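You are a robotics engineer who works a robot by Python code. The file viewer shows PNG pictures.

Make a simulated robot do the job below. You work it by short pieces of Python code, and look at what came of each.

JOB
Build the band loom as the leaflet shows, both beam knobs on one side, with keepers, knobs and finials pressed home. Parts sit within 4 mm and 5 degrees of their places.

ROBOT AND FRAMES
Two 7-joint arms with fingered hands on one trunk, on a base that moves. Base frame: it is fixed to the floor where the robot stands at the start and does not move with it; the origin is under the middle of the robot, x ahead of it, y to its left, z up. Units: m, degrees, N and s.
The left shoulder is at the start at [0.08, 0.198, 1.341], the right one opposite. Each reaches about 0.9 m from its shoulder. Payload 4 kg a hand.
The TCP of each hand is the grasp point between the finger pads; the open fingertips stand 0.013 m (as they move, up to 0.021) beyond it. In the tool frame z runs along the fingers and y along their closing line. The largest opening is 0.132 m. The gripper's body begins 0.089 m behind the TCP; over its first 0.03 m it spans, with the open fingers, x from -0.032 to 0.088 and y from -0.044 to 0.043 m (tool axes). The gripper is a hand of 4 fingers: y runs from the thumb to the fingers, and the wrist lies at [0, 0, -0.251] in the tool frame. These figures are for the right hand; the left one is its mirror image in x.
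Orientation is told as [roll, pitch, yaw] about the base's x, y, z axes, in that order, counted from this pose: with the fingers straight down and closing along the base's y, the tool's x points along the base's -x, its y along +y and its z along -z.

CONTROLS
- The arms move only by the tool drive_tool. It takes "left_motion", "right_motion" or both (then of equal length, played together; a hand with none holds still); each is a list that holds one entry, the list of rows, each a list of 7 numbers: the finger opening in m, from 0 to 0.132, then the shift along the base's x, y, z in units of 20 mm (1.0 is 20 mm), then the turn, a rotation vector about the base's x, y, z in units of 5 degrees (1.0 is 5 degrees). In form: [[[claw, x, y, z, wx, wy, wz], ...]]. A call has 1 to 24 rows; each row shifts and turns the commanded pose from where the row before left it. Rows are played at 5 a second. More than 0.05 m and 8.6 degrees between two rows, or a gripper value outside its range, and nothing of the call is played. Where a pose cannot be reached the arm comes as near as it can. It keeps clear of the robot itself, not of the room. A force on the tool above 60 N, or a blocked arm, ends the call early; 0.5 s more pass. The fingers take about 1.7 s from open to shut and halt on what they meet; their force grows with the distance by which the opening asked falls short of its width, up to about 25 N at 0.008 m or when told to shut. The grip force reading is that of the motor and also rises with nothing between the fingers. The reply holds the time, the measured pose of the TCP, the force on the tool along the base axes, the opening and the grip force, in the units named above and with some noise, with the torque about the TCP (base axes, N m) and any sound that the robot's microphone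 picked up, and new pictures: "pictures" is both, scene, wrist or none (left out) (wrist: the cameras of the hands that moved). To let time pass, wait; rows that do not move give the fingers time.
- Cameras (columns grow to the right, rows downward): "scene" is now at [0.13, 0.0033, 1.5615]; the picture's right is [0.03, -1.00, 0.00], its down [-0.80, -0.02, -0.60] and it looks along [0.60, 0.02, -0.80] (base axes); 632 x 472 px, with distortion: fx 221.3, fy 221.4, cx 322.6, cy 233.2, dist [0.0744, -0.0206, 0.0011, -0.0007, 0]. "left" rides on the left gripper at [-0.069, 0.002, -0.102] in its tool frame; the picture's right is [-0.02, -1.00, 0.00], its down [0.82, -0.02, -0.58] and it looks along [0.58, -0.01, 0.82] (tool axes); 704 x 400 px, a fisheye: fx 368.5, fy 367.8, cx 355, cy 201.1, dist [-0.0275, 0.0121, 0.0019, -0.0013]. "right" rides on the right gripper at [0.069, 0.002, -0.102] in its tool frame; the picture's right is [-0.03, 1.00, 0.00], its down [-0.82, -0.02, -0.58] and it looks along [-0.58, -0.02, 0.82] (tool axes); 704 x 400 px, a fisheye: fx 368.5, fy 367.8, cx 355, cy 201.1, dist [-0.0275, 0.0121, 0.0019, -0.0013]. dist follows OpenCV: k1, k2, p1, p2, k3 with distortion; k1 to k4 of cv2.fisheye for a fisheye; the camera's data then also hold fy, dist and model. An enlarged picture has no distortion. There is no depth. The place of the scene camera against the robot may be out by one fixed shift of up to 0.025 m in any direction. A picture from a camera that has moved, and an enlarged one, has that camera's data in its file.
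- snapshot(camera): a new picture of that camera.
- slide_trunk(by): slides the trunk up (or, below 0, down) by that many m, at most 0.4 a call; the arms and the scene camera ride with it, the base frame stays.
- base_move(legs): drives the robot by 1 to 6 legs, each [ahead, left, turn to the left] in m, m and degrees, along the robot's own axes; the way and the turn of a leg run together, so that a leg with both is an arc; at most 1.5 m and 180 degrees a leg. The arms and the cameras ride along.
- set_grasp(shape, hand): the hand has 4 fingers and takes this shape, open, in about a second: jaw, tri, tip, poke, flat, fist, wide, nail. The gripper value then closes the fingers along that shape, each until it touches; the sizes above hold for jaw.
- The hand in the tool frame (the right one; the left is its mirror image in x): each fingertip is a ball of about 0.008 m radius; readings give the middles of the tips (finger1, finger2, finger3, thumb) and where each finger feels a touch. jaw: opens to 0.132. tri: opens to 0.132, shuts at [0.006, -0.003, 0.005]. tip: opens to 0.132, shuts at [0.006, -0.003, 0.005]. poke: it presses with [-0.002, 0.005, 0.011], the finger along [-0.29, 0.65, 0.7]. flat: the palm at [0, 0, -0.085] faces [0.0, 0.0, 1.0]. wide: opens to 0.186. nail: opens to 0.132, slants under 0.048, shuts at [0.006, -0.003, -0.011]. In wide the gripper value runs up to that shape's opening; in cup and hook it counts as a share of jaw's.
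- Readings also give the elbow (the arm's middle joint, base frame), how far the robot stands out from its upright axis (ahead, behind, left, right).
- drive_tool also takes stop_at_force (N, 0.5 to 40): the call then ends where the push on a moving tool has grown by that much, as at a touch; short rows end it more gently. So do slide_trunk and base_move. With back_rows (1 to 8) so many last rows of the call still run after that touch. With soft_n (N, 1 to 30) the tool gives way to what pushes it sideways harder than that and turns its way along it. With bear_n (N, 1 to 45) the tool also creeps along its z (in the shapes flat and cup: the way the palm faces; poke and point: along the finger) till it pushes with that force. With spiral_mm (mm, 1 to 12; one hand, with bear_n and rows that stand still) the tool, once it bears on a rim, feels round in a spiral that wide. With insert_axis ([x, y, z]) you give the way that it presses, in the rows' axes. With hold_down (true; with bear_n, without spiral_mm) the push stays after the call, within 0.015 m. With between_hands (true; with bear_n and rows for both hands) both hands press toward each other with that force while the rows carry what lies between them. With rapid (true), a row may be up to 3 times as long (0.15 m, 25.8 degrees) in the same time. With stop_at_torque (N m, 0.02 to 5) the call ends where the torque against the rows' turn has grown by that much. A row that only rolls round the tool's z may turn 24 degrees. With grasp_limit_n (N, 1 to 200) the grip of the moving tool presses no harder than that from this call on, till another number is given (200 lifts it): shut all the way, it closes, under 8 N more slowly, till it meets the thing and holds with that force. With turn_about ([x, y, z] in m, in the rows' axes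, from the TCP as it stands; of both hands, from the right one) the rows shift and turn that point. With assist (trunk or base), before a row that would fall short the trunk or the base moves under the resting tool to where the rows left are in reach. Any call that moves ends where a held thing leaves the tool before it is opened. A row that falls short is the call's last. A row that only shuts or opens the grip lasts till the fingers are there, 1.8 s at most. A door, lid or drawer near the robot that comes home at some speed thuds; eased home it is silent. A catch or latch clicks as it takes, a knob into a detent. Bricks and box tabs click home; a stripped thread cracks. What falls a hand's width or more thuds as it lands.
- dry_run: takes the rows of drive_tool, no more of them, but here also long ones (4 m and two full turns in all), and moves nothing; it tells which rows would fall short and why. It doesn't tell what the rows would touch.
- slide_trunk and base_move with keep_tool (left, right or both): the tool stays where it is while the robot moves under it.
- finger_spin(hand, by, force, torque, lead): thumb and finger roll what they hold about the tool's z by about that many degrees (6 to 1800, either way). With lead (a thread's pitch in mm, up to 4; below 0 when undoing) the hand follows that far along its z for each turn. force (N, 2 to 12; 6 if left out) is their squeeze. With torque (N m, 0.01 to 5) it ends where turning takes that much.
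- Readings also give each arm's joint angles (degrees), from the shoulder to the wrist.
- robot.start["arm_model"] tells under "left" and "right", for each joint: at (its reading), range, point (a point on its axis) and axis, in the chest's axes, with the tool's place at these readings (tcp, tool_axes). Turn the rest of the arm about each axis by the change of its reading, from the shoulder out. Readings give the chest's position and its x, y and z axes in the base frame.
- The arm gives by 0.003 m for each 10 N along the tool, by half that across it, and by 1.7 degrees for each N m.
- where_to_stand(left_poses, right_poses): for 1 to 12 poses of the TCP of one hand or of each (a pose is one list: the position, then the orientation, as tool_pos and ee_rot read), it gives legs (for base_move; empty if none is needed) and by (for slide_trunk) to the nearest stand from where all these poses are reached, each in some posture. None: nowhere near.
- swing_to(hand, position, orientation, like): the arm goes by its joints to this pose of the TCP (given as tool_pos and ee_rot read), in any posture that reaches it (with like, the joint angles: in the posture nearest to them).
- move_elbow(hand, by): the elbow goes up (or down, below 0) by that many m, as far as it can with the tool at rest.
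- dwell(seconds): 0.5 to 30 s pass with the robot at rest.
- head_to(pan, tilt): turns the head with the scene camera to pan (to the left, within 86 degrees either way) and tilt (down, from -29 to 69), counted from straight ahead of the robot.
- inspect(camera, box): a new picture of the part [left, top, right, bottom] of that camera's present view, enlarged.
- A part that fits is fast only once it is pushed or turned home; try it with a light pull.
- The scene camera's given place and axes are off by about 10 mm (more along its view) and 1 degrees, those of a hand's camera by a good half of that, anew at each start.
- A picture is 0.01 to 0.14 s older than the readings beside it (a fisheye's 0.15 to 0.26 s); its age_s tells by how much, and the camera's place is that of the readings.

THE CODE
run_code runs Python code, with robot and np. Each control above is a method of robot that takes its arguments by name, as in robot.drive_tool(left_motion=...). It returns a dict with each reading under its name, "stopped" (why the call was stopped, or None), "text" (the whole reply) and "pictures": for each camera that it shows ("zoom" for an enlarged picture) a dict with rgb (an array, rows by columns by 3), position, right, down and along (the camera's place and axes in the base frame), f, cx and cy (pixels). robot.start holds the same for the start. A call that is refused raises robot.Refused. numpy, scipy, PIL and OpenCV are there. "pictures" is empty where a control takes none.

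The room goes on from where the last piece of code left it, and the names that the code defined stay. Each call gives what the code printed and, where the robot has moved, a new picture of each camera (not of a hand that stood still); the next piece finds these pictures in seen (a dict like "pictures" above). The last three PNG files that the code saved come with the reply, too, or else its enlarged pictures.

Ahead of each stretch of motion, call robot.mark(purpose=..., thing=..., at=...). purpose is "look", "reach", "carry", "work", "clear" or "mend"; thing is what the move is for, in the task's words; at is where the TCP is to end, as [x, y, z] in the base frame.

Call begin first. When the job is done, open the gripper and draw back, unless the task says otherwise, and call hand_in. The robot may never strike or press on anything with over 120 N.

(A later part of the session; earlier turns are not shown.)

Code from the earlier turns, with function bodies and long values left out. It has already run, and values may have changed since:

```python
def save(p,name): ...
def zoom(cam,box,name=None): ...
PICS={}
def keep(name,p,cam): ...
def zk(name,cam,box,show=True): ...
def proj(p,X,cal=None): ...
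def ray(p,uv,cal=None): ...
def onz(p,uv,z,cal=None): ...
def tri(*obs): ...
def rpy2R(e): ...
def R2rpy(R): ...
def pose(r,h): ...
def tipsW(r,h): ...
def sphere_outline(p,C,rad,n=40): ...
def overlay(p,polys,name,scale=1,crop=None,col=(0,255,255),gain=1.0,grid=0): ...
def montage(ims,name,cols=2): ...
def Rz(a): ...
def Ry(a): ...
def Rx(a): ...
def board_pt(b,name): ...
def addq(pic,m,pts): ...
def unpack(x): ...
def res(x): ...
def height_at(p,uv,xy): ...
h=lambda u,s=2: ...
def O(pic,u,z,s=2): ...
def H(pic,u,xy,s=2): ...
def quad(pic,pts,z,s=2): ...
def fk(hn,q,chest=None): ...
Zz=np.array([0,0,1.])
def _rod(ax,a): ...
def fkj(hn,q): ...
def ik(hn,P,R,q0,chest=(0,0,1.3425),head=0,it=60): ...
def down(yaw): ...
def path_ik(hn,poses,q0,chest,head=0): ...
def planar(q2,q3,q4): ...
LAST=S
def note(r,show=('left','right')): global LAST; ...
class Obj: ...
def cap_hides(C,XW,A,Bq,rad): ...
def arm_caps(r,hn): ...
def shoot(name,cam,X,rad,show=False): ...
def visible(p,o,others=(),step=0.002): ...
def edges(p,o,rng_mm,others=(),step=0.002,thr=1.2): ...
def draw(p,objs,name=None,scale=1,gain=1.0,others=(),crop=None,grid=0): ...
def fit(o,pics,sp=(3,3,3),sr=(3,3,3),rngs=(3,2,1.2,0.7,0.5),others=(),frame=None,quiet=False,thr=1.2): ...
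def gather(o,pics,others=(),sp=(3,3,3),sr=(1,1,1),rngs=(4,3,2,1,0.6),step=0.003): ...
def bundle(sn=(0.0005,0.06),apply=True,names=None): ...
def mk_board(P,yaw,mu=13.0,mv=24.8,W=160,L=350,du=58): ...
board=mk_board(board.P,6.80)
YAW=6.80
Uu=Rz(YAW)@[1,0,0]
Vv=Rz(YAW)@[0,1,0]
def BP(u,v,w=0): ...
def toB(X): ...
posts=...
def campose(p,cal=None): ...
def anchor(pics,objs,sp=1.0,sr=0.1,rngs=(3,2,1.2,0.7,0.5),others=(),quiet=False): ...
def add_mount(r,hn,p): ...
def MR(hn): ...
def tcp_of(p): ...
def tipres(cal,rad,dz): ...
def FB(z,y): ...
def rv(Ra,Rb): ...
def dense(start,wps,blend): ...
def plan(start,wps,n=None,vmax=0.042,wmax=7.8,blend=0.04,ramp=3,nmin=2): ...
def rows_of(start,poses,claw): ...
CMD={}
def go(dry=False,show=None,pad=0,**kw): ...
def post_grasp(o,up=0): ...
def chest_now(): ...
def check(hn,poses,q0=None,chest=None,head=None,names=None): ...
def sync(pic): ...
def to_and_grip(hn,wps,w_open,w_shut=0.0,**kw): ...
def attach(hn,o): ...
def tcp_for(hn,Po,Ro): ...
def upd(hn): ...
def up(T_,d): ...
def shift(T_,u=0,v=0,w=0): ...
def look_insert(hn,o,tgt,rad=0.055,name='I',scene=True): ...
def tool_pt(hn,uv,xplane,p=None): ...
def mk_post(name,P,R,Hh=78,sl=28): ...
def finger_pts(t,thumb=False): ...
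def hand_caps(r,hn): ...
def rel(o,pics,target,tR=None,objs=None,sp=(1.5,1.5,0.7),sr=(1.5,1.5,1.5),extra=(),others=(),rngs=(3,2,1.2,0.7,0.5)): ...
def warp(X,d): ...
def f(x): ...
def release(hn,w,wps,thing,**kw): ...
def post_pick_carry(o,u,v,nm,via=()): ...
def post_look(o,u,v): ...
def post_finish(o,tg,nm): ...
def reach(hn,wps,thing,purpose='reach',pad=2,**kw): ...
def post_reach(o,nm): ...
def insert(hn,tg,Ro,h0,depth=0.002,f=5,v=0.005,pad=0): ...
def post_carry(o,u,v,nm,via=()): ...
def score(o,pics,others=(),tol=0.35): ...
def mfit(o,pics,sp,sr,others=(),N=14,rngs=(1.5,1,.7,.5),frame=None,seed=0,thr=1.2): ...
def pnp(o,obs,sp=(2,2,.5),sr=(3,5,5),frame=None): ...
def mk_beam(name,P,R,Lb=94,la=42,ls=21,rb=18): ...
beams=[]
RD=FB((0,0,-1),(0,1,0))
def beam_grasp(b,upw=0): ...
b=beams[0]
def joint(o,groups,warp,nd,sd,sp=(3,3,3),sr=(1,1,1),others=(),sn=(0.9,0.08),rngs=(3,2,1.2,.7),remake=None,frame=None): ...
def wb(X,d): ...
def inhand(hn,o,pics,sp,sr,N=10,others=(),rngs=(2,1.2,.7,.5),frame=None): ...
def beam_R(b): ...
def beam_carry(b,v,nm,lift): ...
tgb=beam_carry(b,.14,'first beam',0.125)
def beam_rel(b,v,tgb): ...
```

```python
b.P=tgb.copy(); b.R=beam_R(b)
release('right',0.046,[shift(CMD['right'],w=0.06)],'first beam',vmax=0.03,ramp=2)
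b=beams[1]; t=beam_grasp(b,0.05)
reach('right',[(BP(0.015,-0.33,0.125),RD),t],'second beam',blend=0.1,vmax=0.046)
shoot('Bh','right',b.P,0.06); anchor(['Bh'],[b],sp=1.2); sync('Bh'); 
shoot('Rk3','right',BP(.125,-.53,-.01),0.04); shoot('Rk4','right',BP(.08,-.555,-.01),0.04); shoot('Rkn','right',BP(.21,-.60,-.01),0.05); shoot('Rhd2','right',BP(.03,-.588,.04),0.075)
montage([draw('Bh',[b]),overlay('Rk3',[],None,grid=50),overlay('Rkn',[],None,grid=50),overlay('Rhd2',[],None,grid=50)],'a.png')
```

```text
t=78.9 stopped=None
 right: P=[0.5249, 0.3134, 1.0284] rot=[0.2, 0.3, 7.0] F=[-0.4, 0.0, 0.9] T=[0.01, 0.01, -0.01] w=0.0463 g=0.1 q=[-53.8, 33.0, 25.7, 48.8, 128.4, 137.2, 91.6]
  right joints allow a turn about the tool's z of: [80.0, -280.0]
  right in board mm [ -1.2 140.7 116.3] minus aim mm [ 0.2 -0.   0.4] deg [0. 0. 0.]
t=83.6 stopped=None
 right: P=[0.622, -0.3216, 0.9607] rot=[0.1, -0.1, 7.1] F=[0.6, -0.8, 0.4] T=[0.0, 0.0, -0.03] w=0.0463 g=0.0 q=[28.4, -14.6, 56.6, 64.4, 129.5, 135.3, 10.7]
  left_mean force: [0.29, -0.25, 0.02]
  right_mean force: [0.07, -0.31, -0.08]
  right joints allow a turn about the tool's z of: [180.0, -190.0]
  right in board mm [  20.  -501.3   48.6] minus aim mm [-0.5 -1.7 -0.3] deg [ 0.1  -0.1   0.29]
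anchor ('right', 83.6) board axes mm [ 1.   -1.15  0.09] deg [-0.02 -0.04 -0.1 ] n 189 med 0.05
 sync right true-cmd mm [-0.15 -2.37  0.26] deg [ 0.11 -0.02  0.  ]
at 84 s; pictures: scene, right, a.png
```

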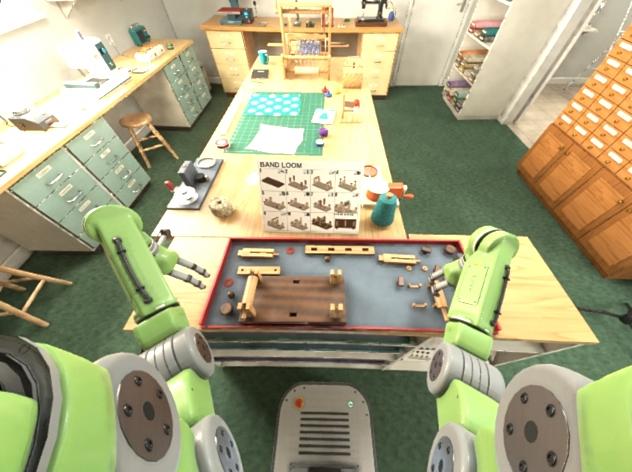

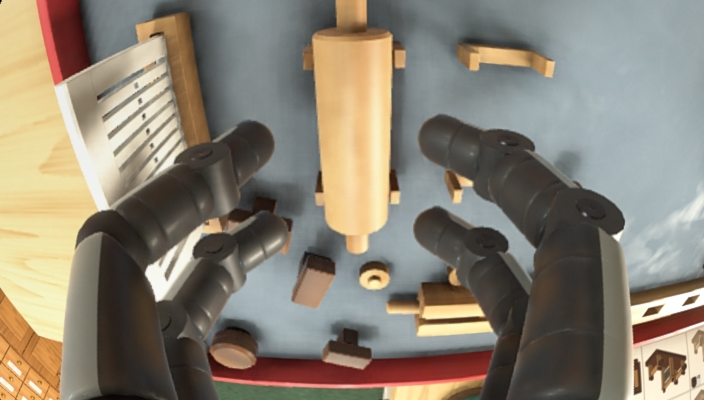

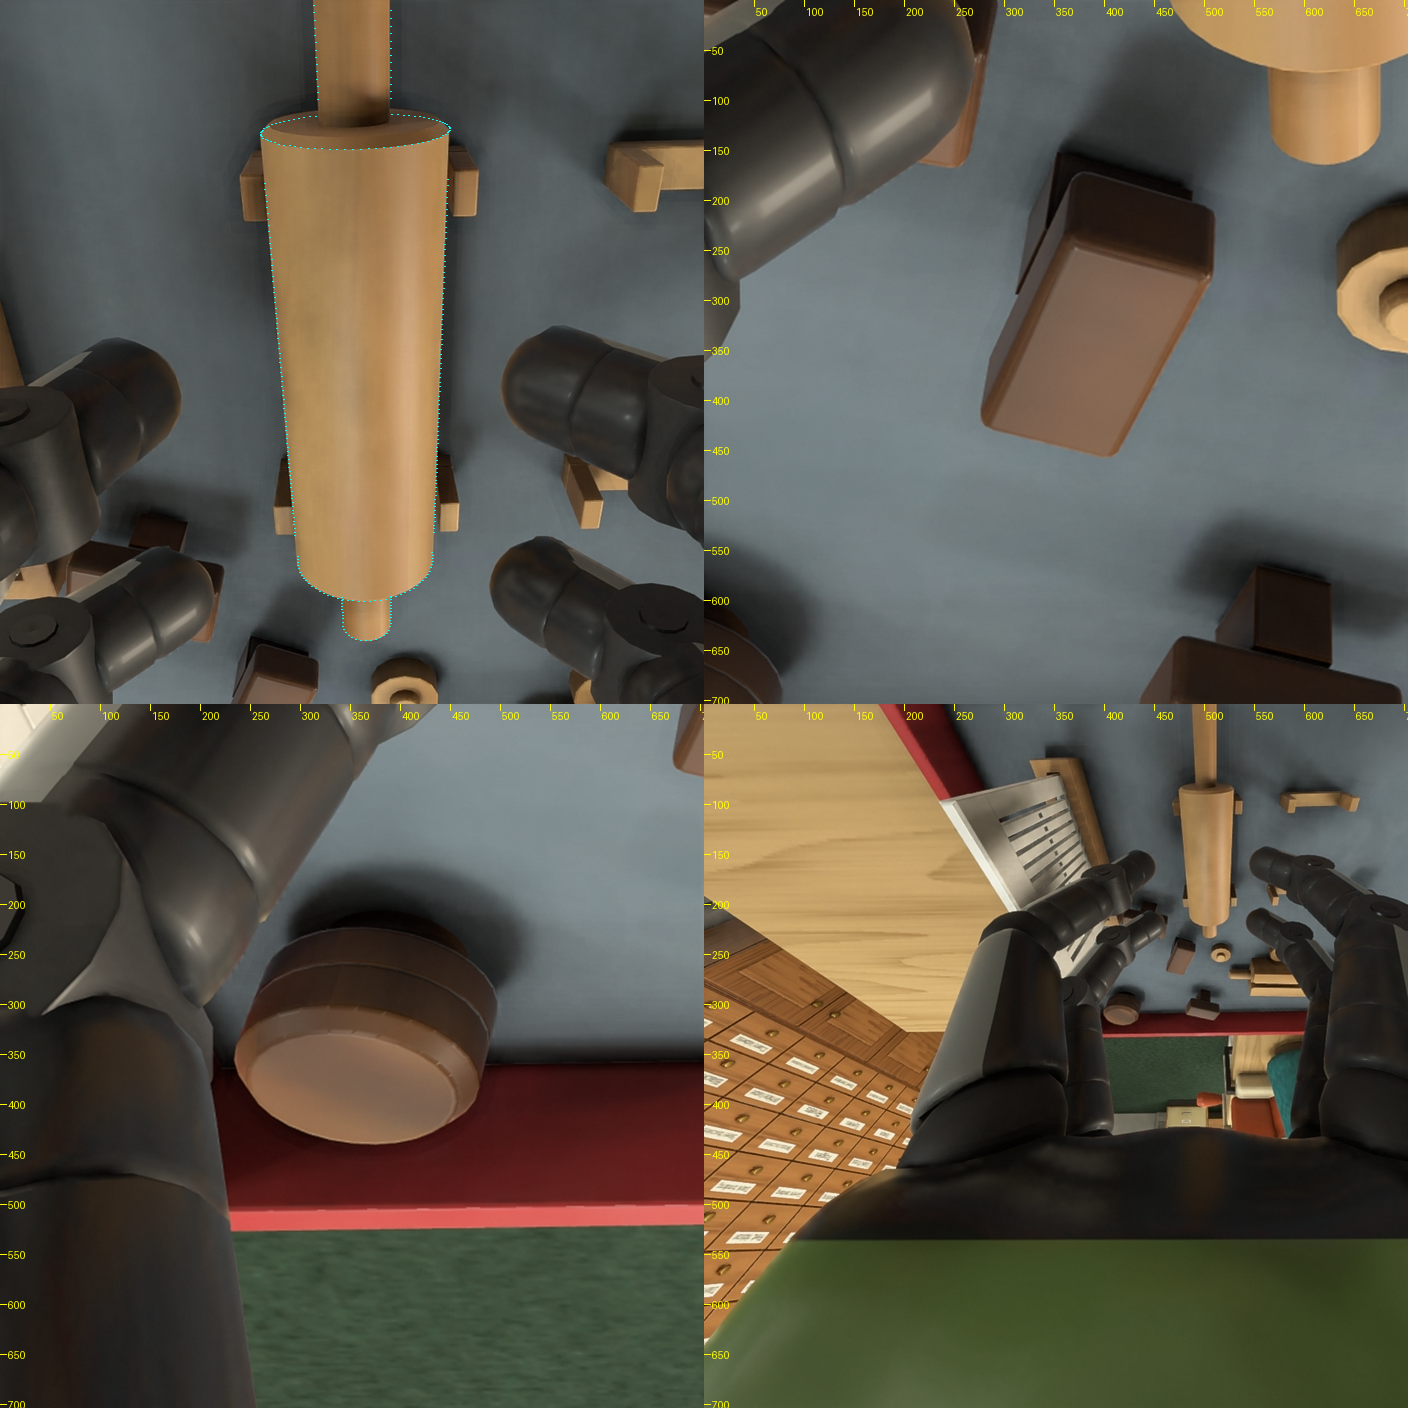

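```python
t=beam_grasp(b,0.001); robot.mark(purpose='reach',thing='second beam',at=list(map(float,t[0])))
r=go(right=to_and_grip('right',[t],0.046,vmax=0.022,ramp=2))
assert len(r.get('right_touch',[]))>=4 and 0.023<r['right_gripper_width']<0.034
b.P=b.P+Zz*0.002; shoot('Bh','right',b.P,0.06); inhand('right',b,['Bh'],(1,1,2),(0,1,1),N=4)
tgb=beam_carry(b,-.14,'second beam',0.125); beam_rel(b,-.14,tgb)
```

```text
t=86.5 stopped=None
 right: P=[0.6234, -0.3186, 0.9118] rot=[0.1, -0.1, 7.1] F=[0.2, -0.5, -0.6] T=[0.03, 0.01, 0.05] w=0.0277 g=24.8 q=[28.0, -12.0, 47.5, 64.9, 136.3, 125.0, 17.7]
  left_mean force: [0.03, 0.24, 0.28]
  right_mean force: [0.2, -0.62, -0.18]
  right_touch: [[0.0176, 0.0155, 0.0031], [-0.0177, 0.0154, 0.0025], [-0.0183, -0.0145, 0.0046], [0.0179, -0.015, 0.0031]]
  right joints allow a turn about the tool's z of: [160.0, -200.0]
  right in board mm [  21.7 -498.5   -0.3] minus aim mm [ 1.2  1.1 -0.2] deg [ 0.1  -0.1   0.29]
   score 0.797 mm [0.05 0.17 0.75] deg [-0.   -0.65  0.08]
   score 0.795 mm [0.12 0.16 0.66] deg [ 0.   -0.72  0.09]
   score 0.304 mm [0.08 0.17 0.7 ] deg [-0.   -0.69  0.09]
 in hand mm [-2.05  0.17  2.25]
t=90.3 stopped=None
 right: P=[0.5571, 0.0349, 1.0093] rot=[0.0, 0.0, 7.1] F=[-0.5, 0.0, -0.4] T=[0.0, 0.02, 0.01] w=0.0277 g=25.6 q=[-27.6, -16.1, 52.8, 80.8, 108.0, 161.6, 45.2]
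  left_mean force: [0.14, -0.19, 0.08]
  right_mean force: [-0.27, -0.22, -0.72]
  right_touch: [[0.0181, 0.0157, 0.0026], [-0.0187, 0.0161, 0.0029], [-0.0173, -0.015, 0.0043], [0.0176, -0.0152, 0.0028]]
  right joints allow a turn about the tool's z of: [130.0, -240.0]
  right in board mm [  -2.2 -139.7   97.2] minus aim mm [-0.2  0.5 -2.1] deg [ 0.   -0.08  0.09]
anchor ('right', 90.3) board axes mm [1.47 0.25 0.11] deg [-0.03 -0.03  0.15] n 429 med 0.12
 sync right true-cmd mm [ 0.41  2.01 -0.9 ] deg [ 0.06 -0.06  0.08]
   score 0.732 mm [0.32 0.11 0.24] deg [-0.   -0.2  -0.08]
   score 0.681 mm [0.4  0.12 0.14] deg [-0.   -0.27 -0.08]
   score 0.61 mm [0.37 0.11 0.18] deg [-0.   -0.24 -0.08]
 in hand mm [-2.37  0.28  2.01]
[ 0.74  2.13 40.34] [ 1.     -0.0002  0.0045]
at 90 s; pictures: scene, right, a.png
```

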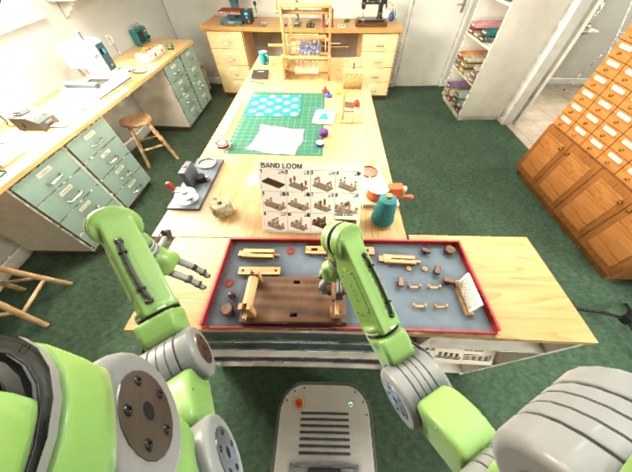

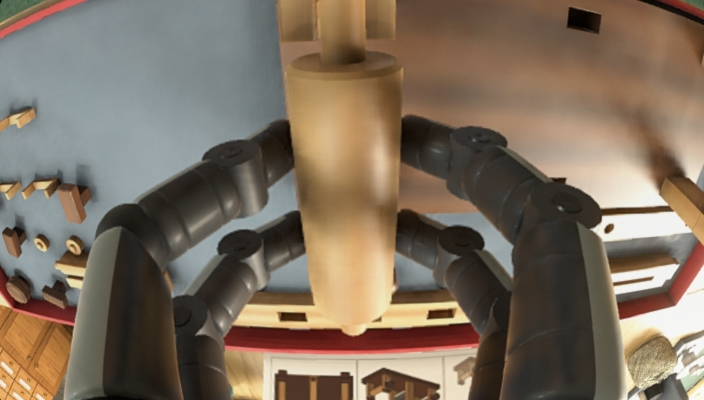

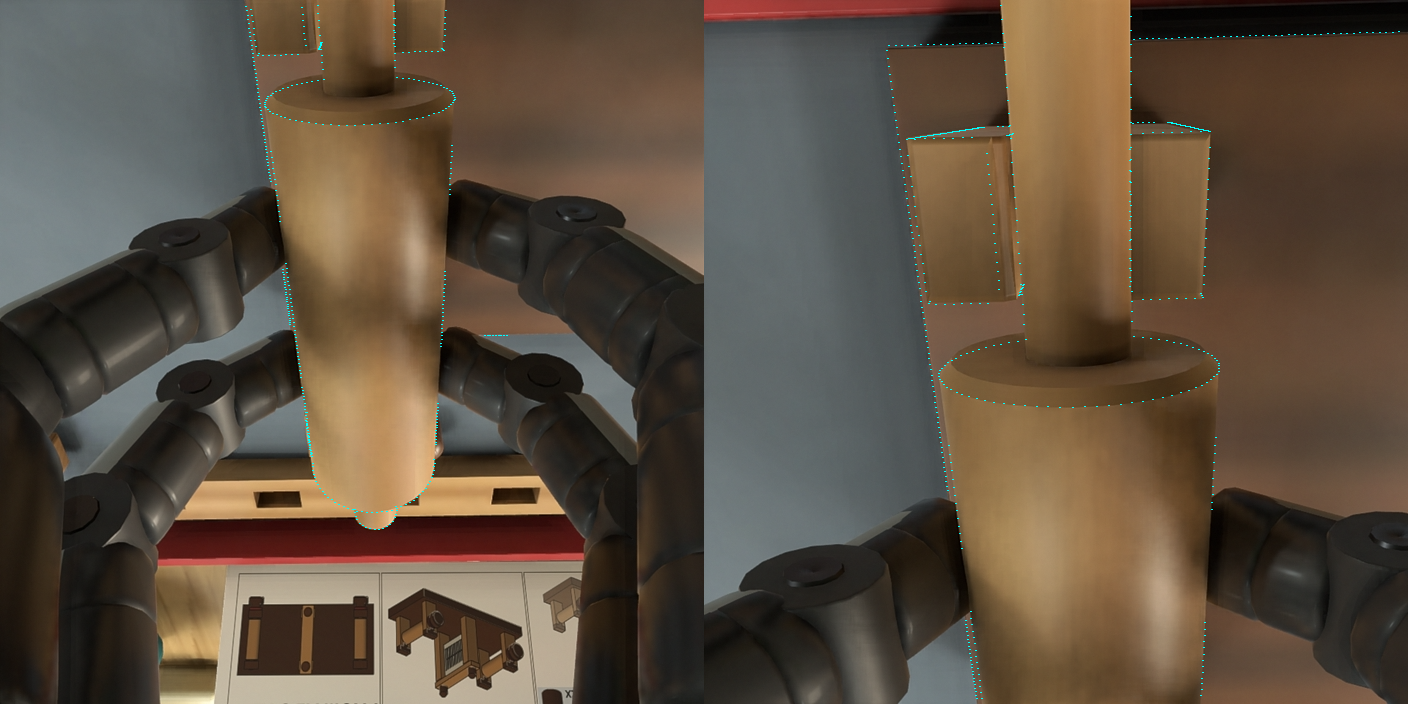

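```python
shoot('S4a','scene',BP(0.0,0.05,0.02),0.11); anchor(['S4a'],[board,posts[0],posts[1]],others=posts+beams)
shoot('S4k','scene',BP(.1,-.545,-.01),0.045); shoot('S4k1','scene',BP(.205,-.512,-.01),0.04); shoot('S4k2','scene',BP(.07,-.385,-.01),0.04)
r=insert('right',tgb,beam_R(b),0.039,depth=0.003,f=4)
def mk_keeper(name,P,R,hc=12,hs=14,L=36,T=18,sw=12.4):
    o=Obj(name,P,R); o.box((-T/2,-L/2,0),(T/2,L/2,hc),edges=False); o.box((-T/2,-sw/2,-hs),(T/2,sw/2,0),edges=False); e=0.35
    for a in(-1,1):
        for z in(e,hc-e): o.seg((a*(T/2-e),-L/2+1,z),(a*(T/2-e),L/2-1,z)); o.seg((-T/2+1,a*(L/2-e),z),(T/2-1,a*(L/2-e),z))
        o.seg((a*T/2,-sw/2,-hs),(a*T/2,sw/2,-hs)); o.seg((-T/2,a*sw/2,-hs),(T/2,a*sw/2,-hs))
        for c in(-1,1): o.seg((a*(T/2-e),c*(L/2-e),1),(a*(T/2-e),c*(L/2-e),hc-1)); o.seg((a*T/2,c*sw/2,-hs),(a*T/2,c*sw/2,0))
    o.boxes[0]=(o.boxes[0][0]+0.0004,o.boxes[0][1]-0.0004); return o
WF=-0.025
kp=[]
for nm,pic,pts,s_ in [('k1','S3d',[(693-632,152),(833-632,198),(824-632,238),(686-632,194)],1),('k2','S3e',[(354,602-472),(362,740-472),(280,732-472),(275,592-472)],1),('k3','S3c',[(280,69),(264,191),(182,165),(203,43)],1),('k4','S3c',[(325,234),(497,270),(499,330),(325,296)],1)]:
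    q=np.array([O(pic,u,board.P[2]+WF+0.026,1) for u in pts]); d=q[1]-q[0]+q[2]-q[3]; ang=np.degrees(np.arctan2(d[1],d[0]))-90
    kp.append(mk_keeper(nm,q.mean(0)-Zz*0.012,Rz(ang))); print(nm,np.round(toB(kp[-1].P)*1000,1),round(ang-YAW,1))
def wk(X,d):
    X=X.copy(); top=X[:,2]>0.006; X[top,2]+=d[0]; X[:,2]+=np.where(X[:,2]<0,X[:,2]/0.014*d[1],0); cap=X[:,2]>0; X[cap,1]*=1+d[2]/0.036; X[~cap,1]*=1+d[3]/0.0124; X[:,0]*=1+d[4]/0.018; return X
for k,g in zip(kp,([['Rk1'],['S4k1'],['S3d']],[['Rk2'],['S4k2'],['S3e']],[['Rk3'],['S4k'],['S3c']],[['Rk3','Rk4'],['S4k'],['S3c']])):
    joint(k,g,wk,5,(1,1,.5,.5,.5),sp=(2,2,2),sr=(0,0,2),others=kp+[beams[0]],sn=(.4,.03),rngs=(2,1.2,.7,.5),remake=lambda d:mk_keeper('k',0*Zz,np.eye(3),12+d[0],14+d[1],36+d[2],18+d[4],12.4+d[3]))
montage([draw(k,kp) for k in('Rk1','Rk2','Rk3','S4k')],'a.png')
```

```text
anchor ('scene', 90.3) board axes mm [-0.8  -0.93  0.25] deg [ 0.02 -0.06  0.03] n 733 med 0.11
t=93.1 stopped=stopped in row 10 (right hand): the force on the tool changed by as much as was asked; the commanded pose now lies on the row's line, as far along as the tool got
 right: P=[0.5575, 0.0333, 0.9695] rot=[-0.1, 0.3, 7.0] F=[0.6, 0.3, -0.4] T=[0.02, -0.01, -0.03] w=0.0277 g=24.7 q=[-27.2, -11.2, 38.5, 86.9, 116.6, 152.0, 53.4]
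  right_touch: [[0.0176, 0.0162, 0.0034], [-0.018, 0.0161, 0.0028], [-0.0176, -0.0152, 0.0045], [0.0181, -0.0142, 0.0033]]
  right joints allow a turn about the tool's z of: [130.0, -250.0]
  stopped in row 10 (right hand): the force on the tool changed by as much as was asked; the commanded pose now lies on the row's line, as far along as the tool got
  right in board mm [  -2.  -141.3   57.4] minus aim mm [ 0.4 -1.   2.4] deg [-0.16  0.02 -0.09]
 left to go mm [ 0.4 -1.  -0.6]
k1 [ 207.2 -508.9  -11. ] -202.9
k2 [  68.1 -380.5  -11. ] 80.6
k3 [ 119.4 -525.8  -11. ] 66.3
k4 [  78.3 -552.5  -11. ] -192.6
k1 at [ 207.61 -509.95  -11.56] rot [-0.   -0.   -0.68] dims [ 0.14  0.39 -0.14 -0.26 -1.16] med 0.1 shots [array([0. , 0.1, 0. ]), array([-0.3,  0.2,  0.1]), array([ 0.3, -0.1, -0.1])]
k2 at [  69.41 -381.64  -12.24] rot [ 0.   -0.    0.59] dims [-0.98 -0.26 -0.25 -0.41 -0.99] med 0.1 shots [array([ 0.1, -0.2, -0. ]), array([ 0.1, -0.1, -0. ]), array([ 0. , -0.1, -0. ])]
k3 at [ 120.99 -527.47  -11.89] rot [0.   0.   0.13] dims [-0.5   0.27 -0.31 -0.44 -1.21] med 0.07 shots [array([ 0. ,  0.1, -0.1]), array([-0. ,  0.1, -0. ]), array([-0. ,  0.1, -0. ])]
k4 at [  77.92 -553.42  -10.74] rot [-0.  -0.  -1.7] dims [-0.67 -0.34 -0.24  0.05 -0.3 ] med 0.09 shots [array([-0.1,  0.2, -0. ]), array([-0.1,  0.1,  0. ]), array([-0.1,  0.1,  0. ])]
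at 93 s; pictures: scene, right, a.png
```

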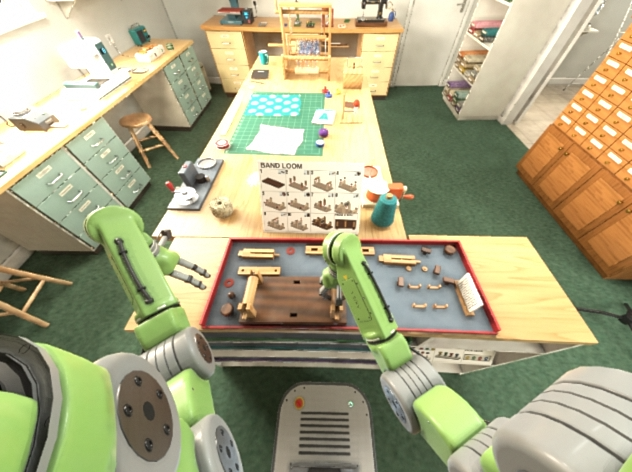

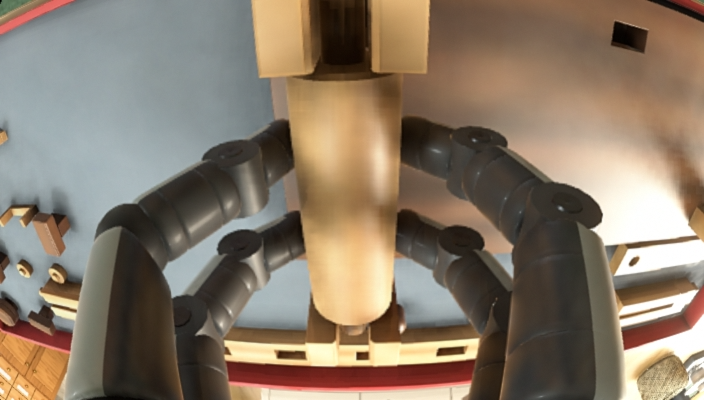

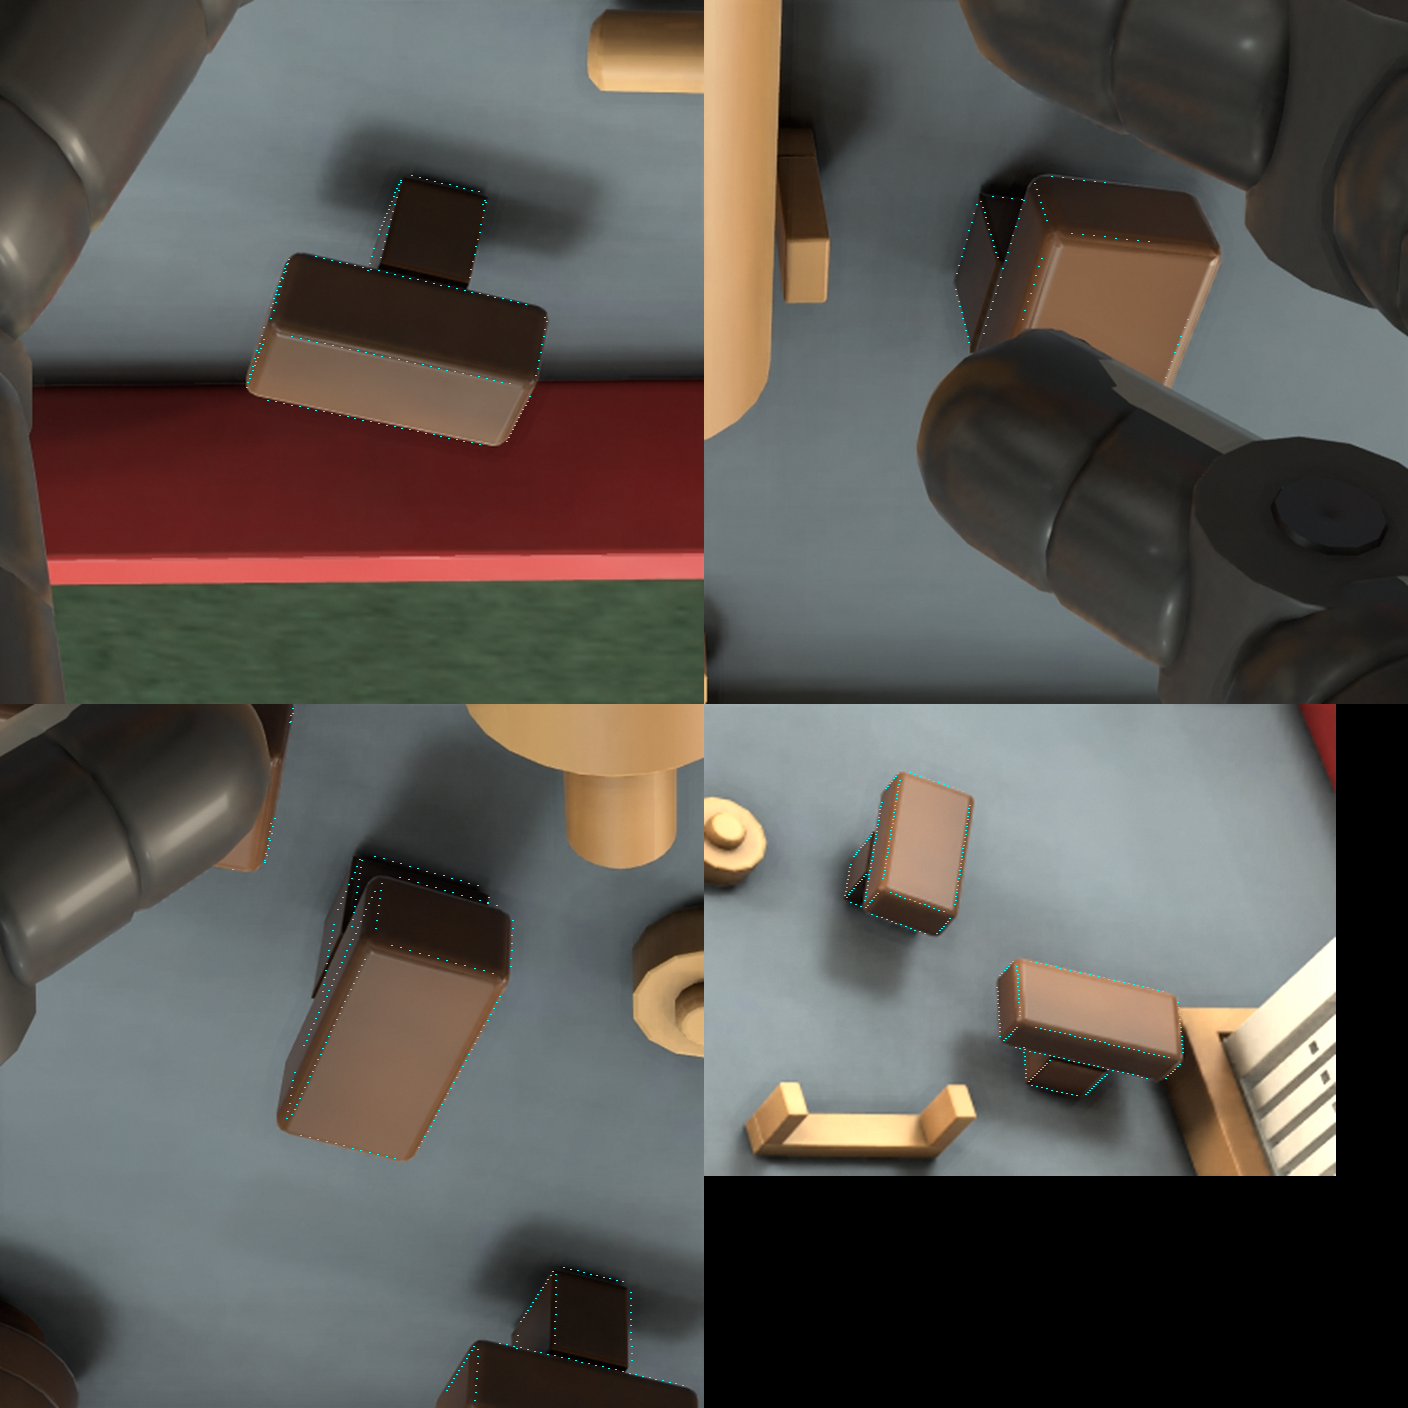

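```python
b.P=tgb.copy(); b.R=beam_R(b)
release('right',0.046,[shift(CMD['right'],w=0.06)],'second beam',vmax=0.03,ramp=2)
robot.mark(purpose='reach',thing='washer',at=list(map(float,CMD['left'][0])))
r=note(robot.set_grasp(shape='nail',hand='left'),('left',)); print(r['left_fingertips'],r['left_shape'])
shoot('SL','scene',CMD['left'][0]+Zz*0.04,0.12,show=True)
```

```text
t=95.5 stopped=None
 right: P=[0.5578, 0.0332, 1.0294] rot=[-0.2, 0.1, 7.0] F=[0.4, 0.1, 0.6] T=[0.0, -0.02, -0.04] w=0.0474 g=0.0 q=[-27.3, -19.4, 61.5, 76.1, 104.7, 165.1, 41.6]
  right joints allow a turn about the tool's z of: [130.0, -240.0]
  right in board mm [  -1.7 -141.4  117.3] minus aim mm [ 0.3 -0.1 -0.1] deg [-0.1 -0.2  0. ]
t=96.4 stopped=None
 left: P=[0.502, 0.5018, 1.0466] rot=[-0.1, 0.0, 6.5] F=[0.0, 0.4, -0.1] T=[0.0, -0.01, -0.03] w=0.1317 g=0.0 q=[36.8, -15.7, 73.2, 56.7, 63.1, -151.6, 116.3]
[[-0.0183, 0.0742, 0.0046], [0.018, 0.0735, 0.0058], [0.0174, -0.0735, 0.0052], [-0.019, -0.0743, 0.005]] nail
at 96 s; pictures: scene, right, SL.png
```

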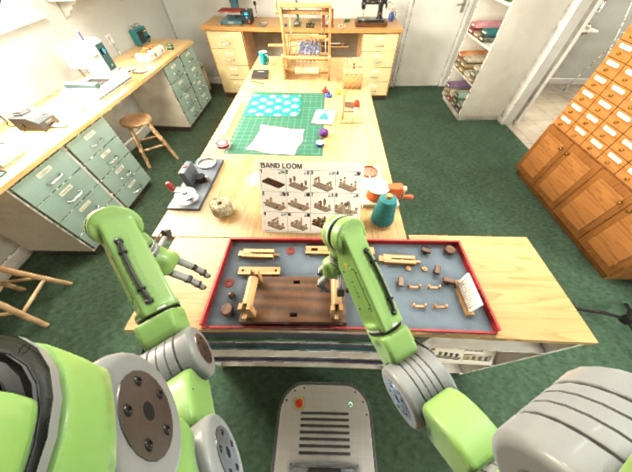

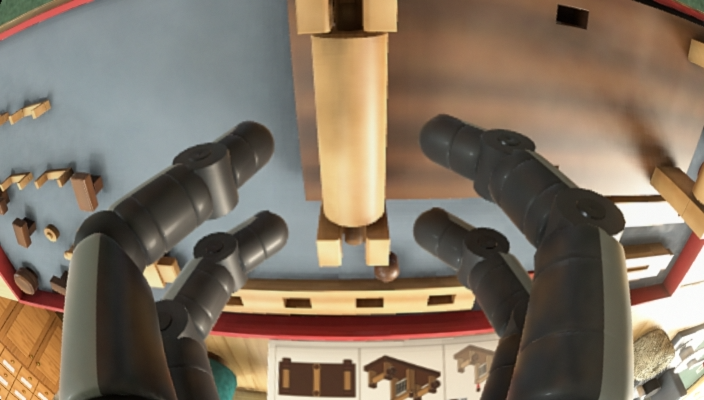

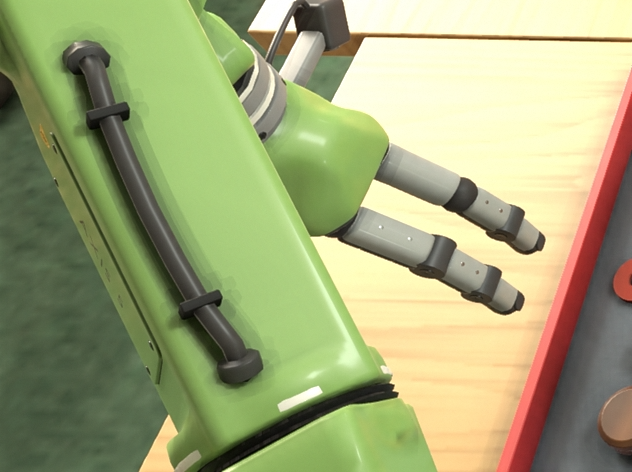

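```python
for k in kp:
    q=mk_keeper('k',0*Zz,np.eye(3),11.8,14,35.8,17.4,12.0); k.boxes,k.segs=q.boxes,q.segs
def keeper_R(k,ref):
    y=k.R[:,0].copy(); y[2]=0; y/=np.linalg.norm(y); y*=np.sign(y@ref); z=-Zz; return np.stack([np.cross(y,z),y,z],1)
def keeper_grasp(k,ref,upw=0): return (k.P+Zz*(0.0065+0.004+upw),keeper_R(k,ref))
k=kp[1]; ref=Vv; t=keeper_grasp(k,ref,0.04); print(R2rpy(t[1]))
robot.mark(purpose='reach',thing='first keeper',at=list(map(float,t[0])))
r=go(right=dict(wps=[(BP(0.045,-0.31,0.118),t[1]),t],blend=0.07,claw=0.027),left=dict(poses=[CMD['left']],claw=0.045),pad=2)
print(r['left_fingertips'],r['right_fingertips'])
shoot('Kh','right',k.P,0.035); shoot('SL','scene',CMD['left'][0]+Zz*0.03,0.08)
montage([draw('Kh',[k]),overlay('SL',[sphere_outline(PICS['SL'],c,0.008) for c in tipsW(LAST,'left')],None)],'a.png')
```

```text
[ 0.      0.     -1.9839]
t=99.0 stopped=None
 left: P=[0.5025, 0.5002, 1.0465] rot=[-0.1, 0.0, 6.5] F=[0.0, 0.1, 0.5] T=[-0.01, 0.01, 0.04] w=0.0432 g=0.1 q=[36.8, -15.7, 73.2, 56.8, 63.1, -151.6, 116.3]
 right: P=[0.6558, -0.1975, 0.9516] rot=[-0.1, -0.1, -2.0] F=[0.0, -0.2, -0.6] T=[0.02, -0.02, 0.01] w=0.0275 g=0.1 q=[10.2, -5.4, 38.0, 76.3, 126.4, 139.5, 34.7]
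  left_mean force: [-0.29, -0.09, 0.17]
  right_mean force: [0.34, -0.22, 0.06]
  left joints allow a turn about the tool's z of: [300.0, -70.0]
  right joints allow a turn about the tool's z of: [140.0, -220.0]
  left in board mm [ -1.2 328.8 134.4] minus aim mm [-2.2 -1.3 -0.2] deg [-0.17 -0.22 -0.07]
  right in board mm [  68.2 -382.1   39.5] minus aim mm [-1.2 -0.5  1.2] deg [-0.11 -0.08 -0.02]
[[-0.0189, 0.0296, -0.0111], [0.0179, 0.0301, -0.0107], [0.0181, -0.0308, -0.0106], [-0.0177, -0.0295, -0.0109]] [[0.0182, 0.0216, 0.0054], [-0.0176, 0.0214, 0.005], [-0.0183, -0.0219, 0.0044], [0.0179, -0.0206, 0.005]]
at 99 s; pictures: scene, right, left, a.png
```

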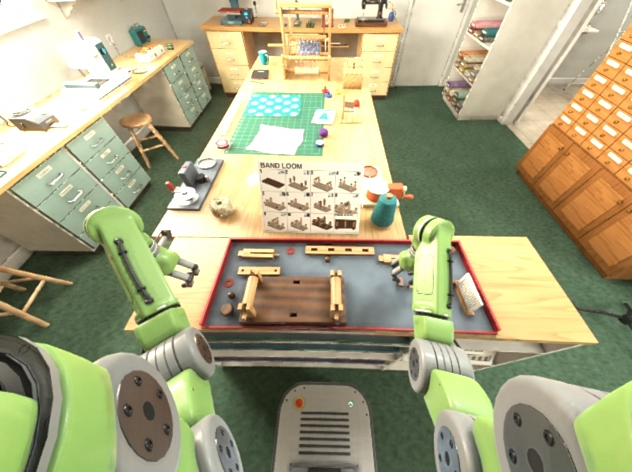

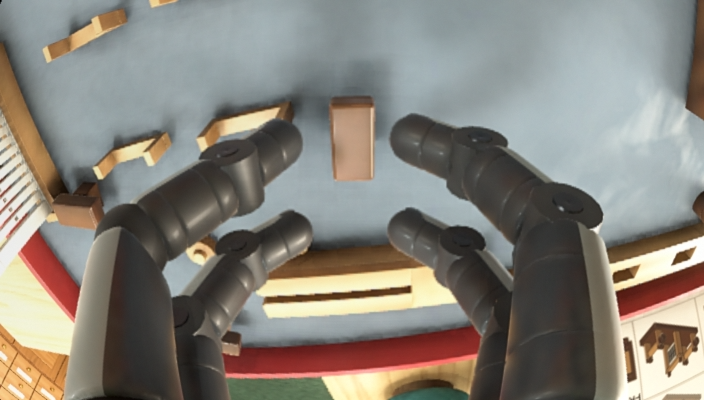

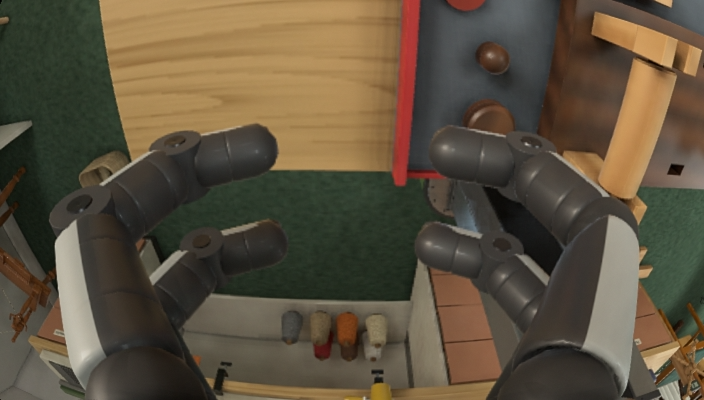

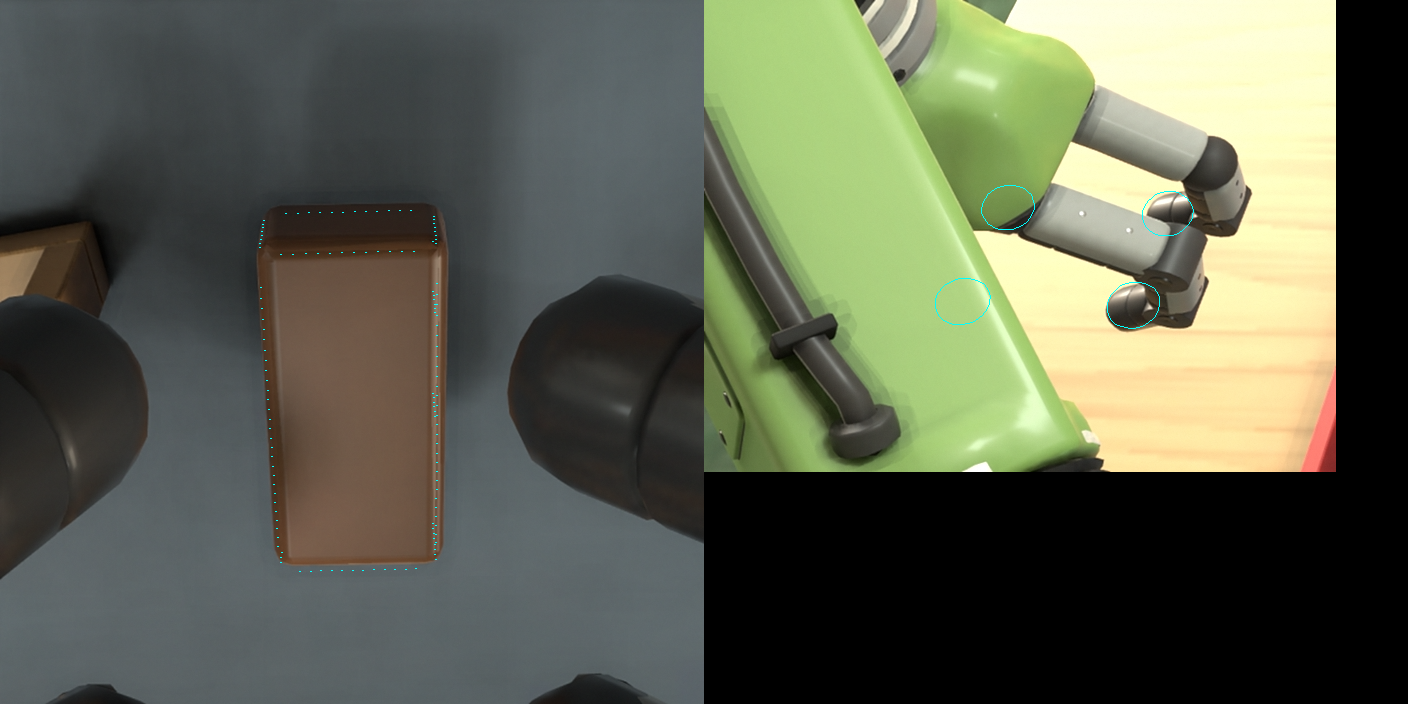

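```python
for q in kp:
    m_=mk_keeper('k',0*Zz,np.eye(3),12,14,36,18.4,12.2); q.boxes,q.segs=m_.boxes,m_.segs
def keeper_sync(k,pic='Kh'):
    anchor([pic],[k],sp=1.0,sr=0.1,others=kp); P0=k.P.copy(); fit(k,[pic],(.5,.5,.3),(0,0,1.5),rngs=(1,.6),others=kp); sync(pic)
keeper_sync(k); draw('Kh',[k],'b.png',gain=1.3)
t=keeper_grasp(k,ref); robot.mark(purpose='reach',thing='first keeper',at=list(map(float,t[0])))
r=go(right=to_and_grip('right',[t],0.027,vmax=0.018,ramp=2)); print(r['right_fingertips'])
shoot('Kh','right',k.P+Zz*0.003,0.03); inhand('right',k,['Kh'],(1,1,1.5),(2,2,2),N=8); draw('Kh',[k],'a.png',gain=1.3)
```

```text
anchor ('right', 99.0) board axes mm [ 0.18 -0.12  1.22] deg [-0.01 -0.02  0.  ] n 76 med 0.1
k2: P=[ 0.6569 -0.1969  0.8998] moved mm [ 0.04 -0.   -0.09] deg [ 0.    0.   -0.06] sd [0.15 0.08 0.26] [0.   0.   0.38] n=77 med=0.10
 sync right true-cmd mm [-0.96 -1.17  2.48] deg [-0.11 -0.1   0.08]
t=101.5 stopped=None
 right: P=[0.6572, -0.1963, 0.9083] rot=[-0.1, 0.1, -2.3] F=[-0.8, 0.0, -0.5] T=[-0.02, 0.01, 0.03] w=0.0127 g=17.1 q=[10.0, -2.7, 30.1, 75.5, 133.5, 129.1, 42.5]
  left_mean force: [0.1, -0.03, -0.25]
  right_mean force: [-0.06, -0.1, 0.42]
  right_touch: [[0.0177, 0.0089, 0.0027], None, None, [0.0188, -0.0091, 0.0044]]
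  right joints allow a turn about the tool's z of: [130.0, -220.0]
  right in board mm [  69.8 -381.1   -3.8] minus aim mm [ 0.3  0.6 -2. ] deg [-0.08  0.11 -0.25]
[[0.0186, 0.0106, 0.0033], [-0.0172, 0.0069, 0.0013], [-0.0185, -0.0043, -0.0009], [0.0188, -0.0118, 0.0039]]
   score 0.777 mm [-1.69  0.12  0.14] deg [-1.17 -0.51 -0.69]
   score 0.706 mm [-0.69  0.8   1.38] deg [ 1.44 -1.95  1.56]
   score 0.694 mm [0.23 0.91 0.98] deg [ 2.93 -1.25  1.27]
 in hand mm [ 1.69 -0.14 10.36]
at 102 s; pictures: scene, right, b.png, a.png
```

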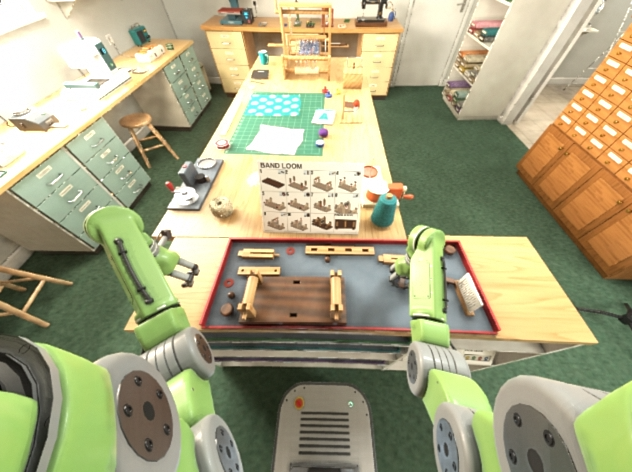

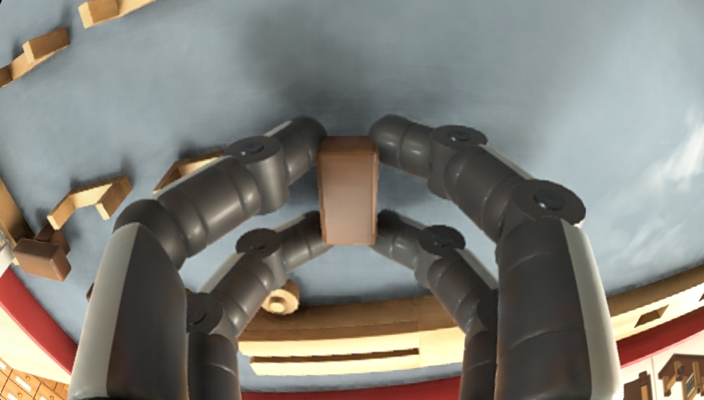

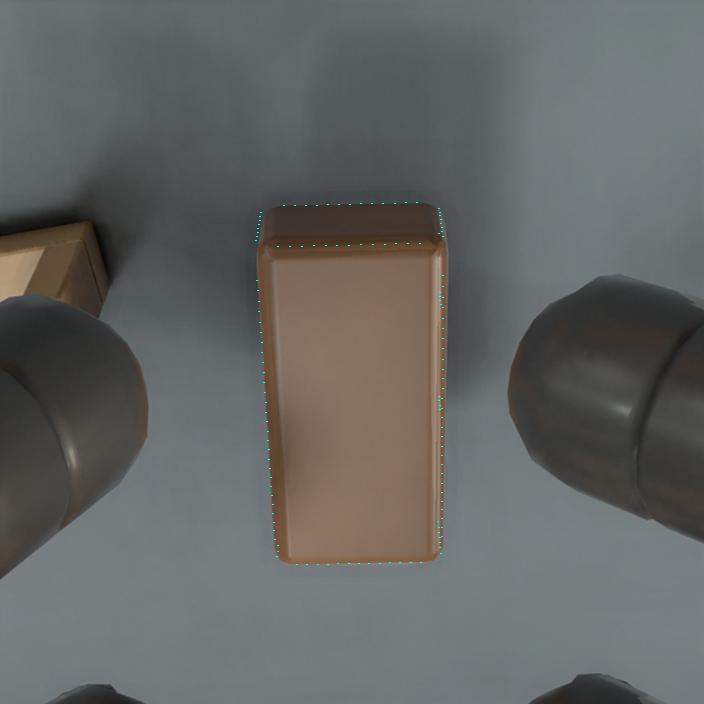

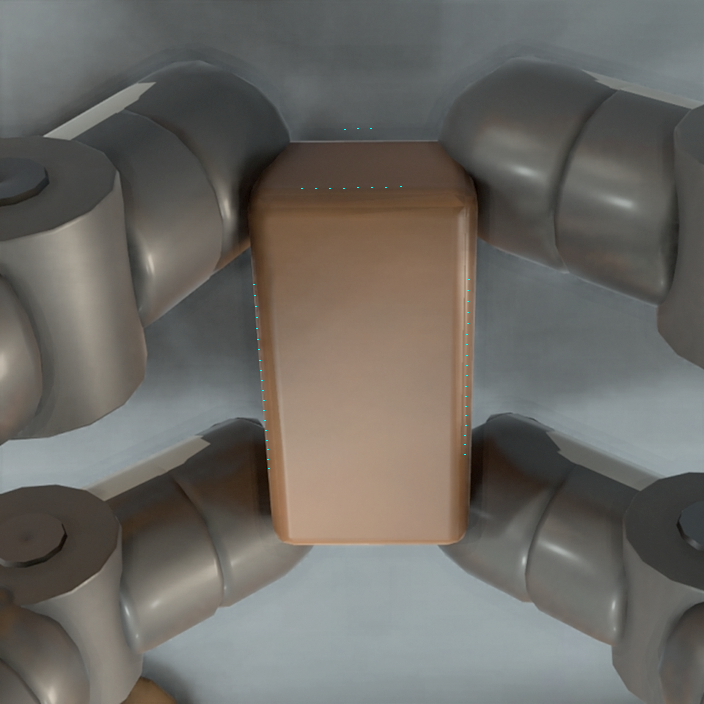

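```python
print(k.R.T@board.R)
sx=np.sign(k.R[:,0]@CMD['right'][1][:,1]); sy=np.sign(k.R[:,1]@CMD['right'][1][:,0]); print(sx,sy)
for nm,uv,z in [('near bottom',(365,142),0.0005),('near top',(365,203),0.0115),('far top',(370,544),0.0115)]:
    for dz in (0,0.002,0.004):
        X=onz('Kh',uv,board.P[2]-0.01224+z+dz); print(nm,dz,np.round((X-CMD['right'][0])@CMD['right'][1]*1000,1))
for dz in (0,0.002,0.004): print(np.linalg.norm(onz('Kh',(251,215),board.P[2]-0.0015+dz)-onz('Kh',(477,215),board.P[2]-0.0015+dz)))
shoot('Ks','scene',k.P,0.04); overlay('Ks',[sphere_outline(PICS['Ks'],c,0.008) for c in tipsW(LAST,'right')],'a.png',scale=1.5)
overlay('Kh',[sphere_outline(PICS['Kh'],CMD['right'][0]+CMD['right'][1]@np.array(c),0.008) for c in LAST['right_fingertips']],'b.png',gain=1.3)
```

```text
[[ 0.1659  0.986  -0.0188]
 [-0.9861  0.1657 -0.0121]
 [-0.0088  0.0205  0.9998]]
1.0 1.0
near bottom 0 [18.2  0.7  9.9]
near bottom 0.002 [19.1  0.8  7.9]
near bottom 0.004 [20.1  0.8  5.9]
near top 0 [18.1  0.8 -1.1]
near top 0.002 [19.1  0.9 -3.1]
near top 0.004 [20.2  1.  -5.1]
far top 0 [-18.1  -0.   -1.1]
far top 0.002 [-16.3   0.1  -3.1]
far top 0.004 [-14.5   0.1  -5.1]
0.018180964067187104
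0.017802714313192285
0.01742446455919745
at 102 s; pictures: a.png, b.png
```

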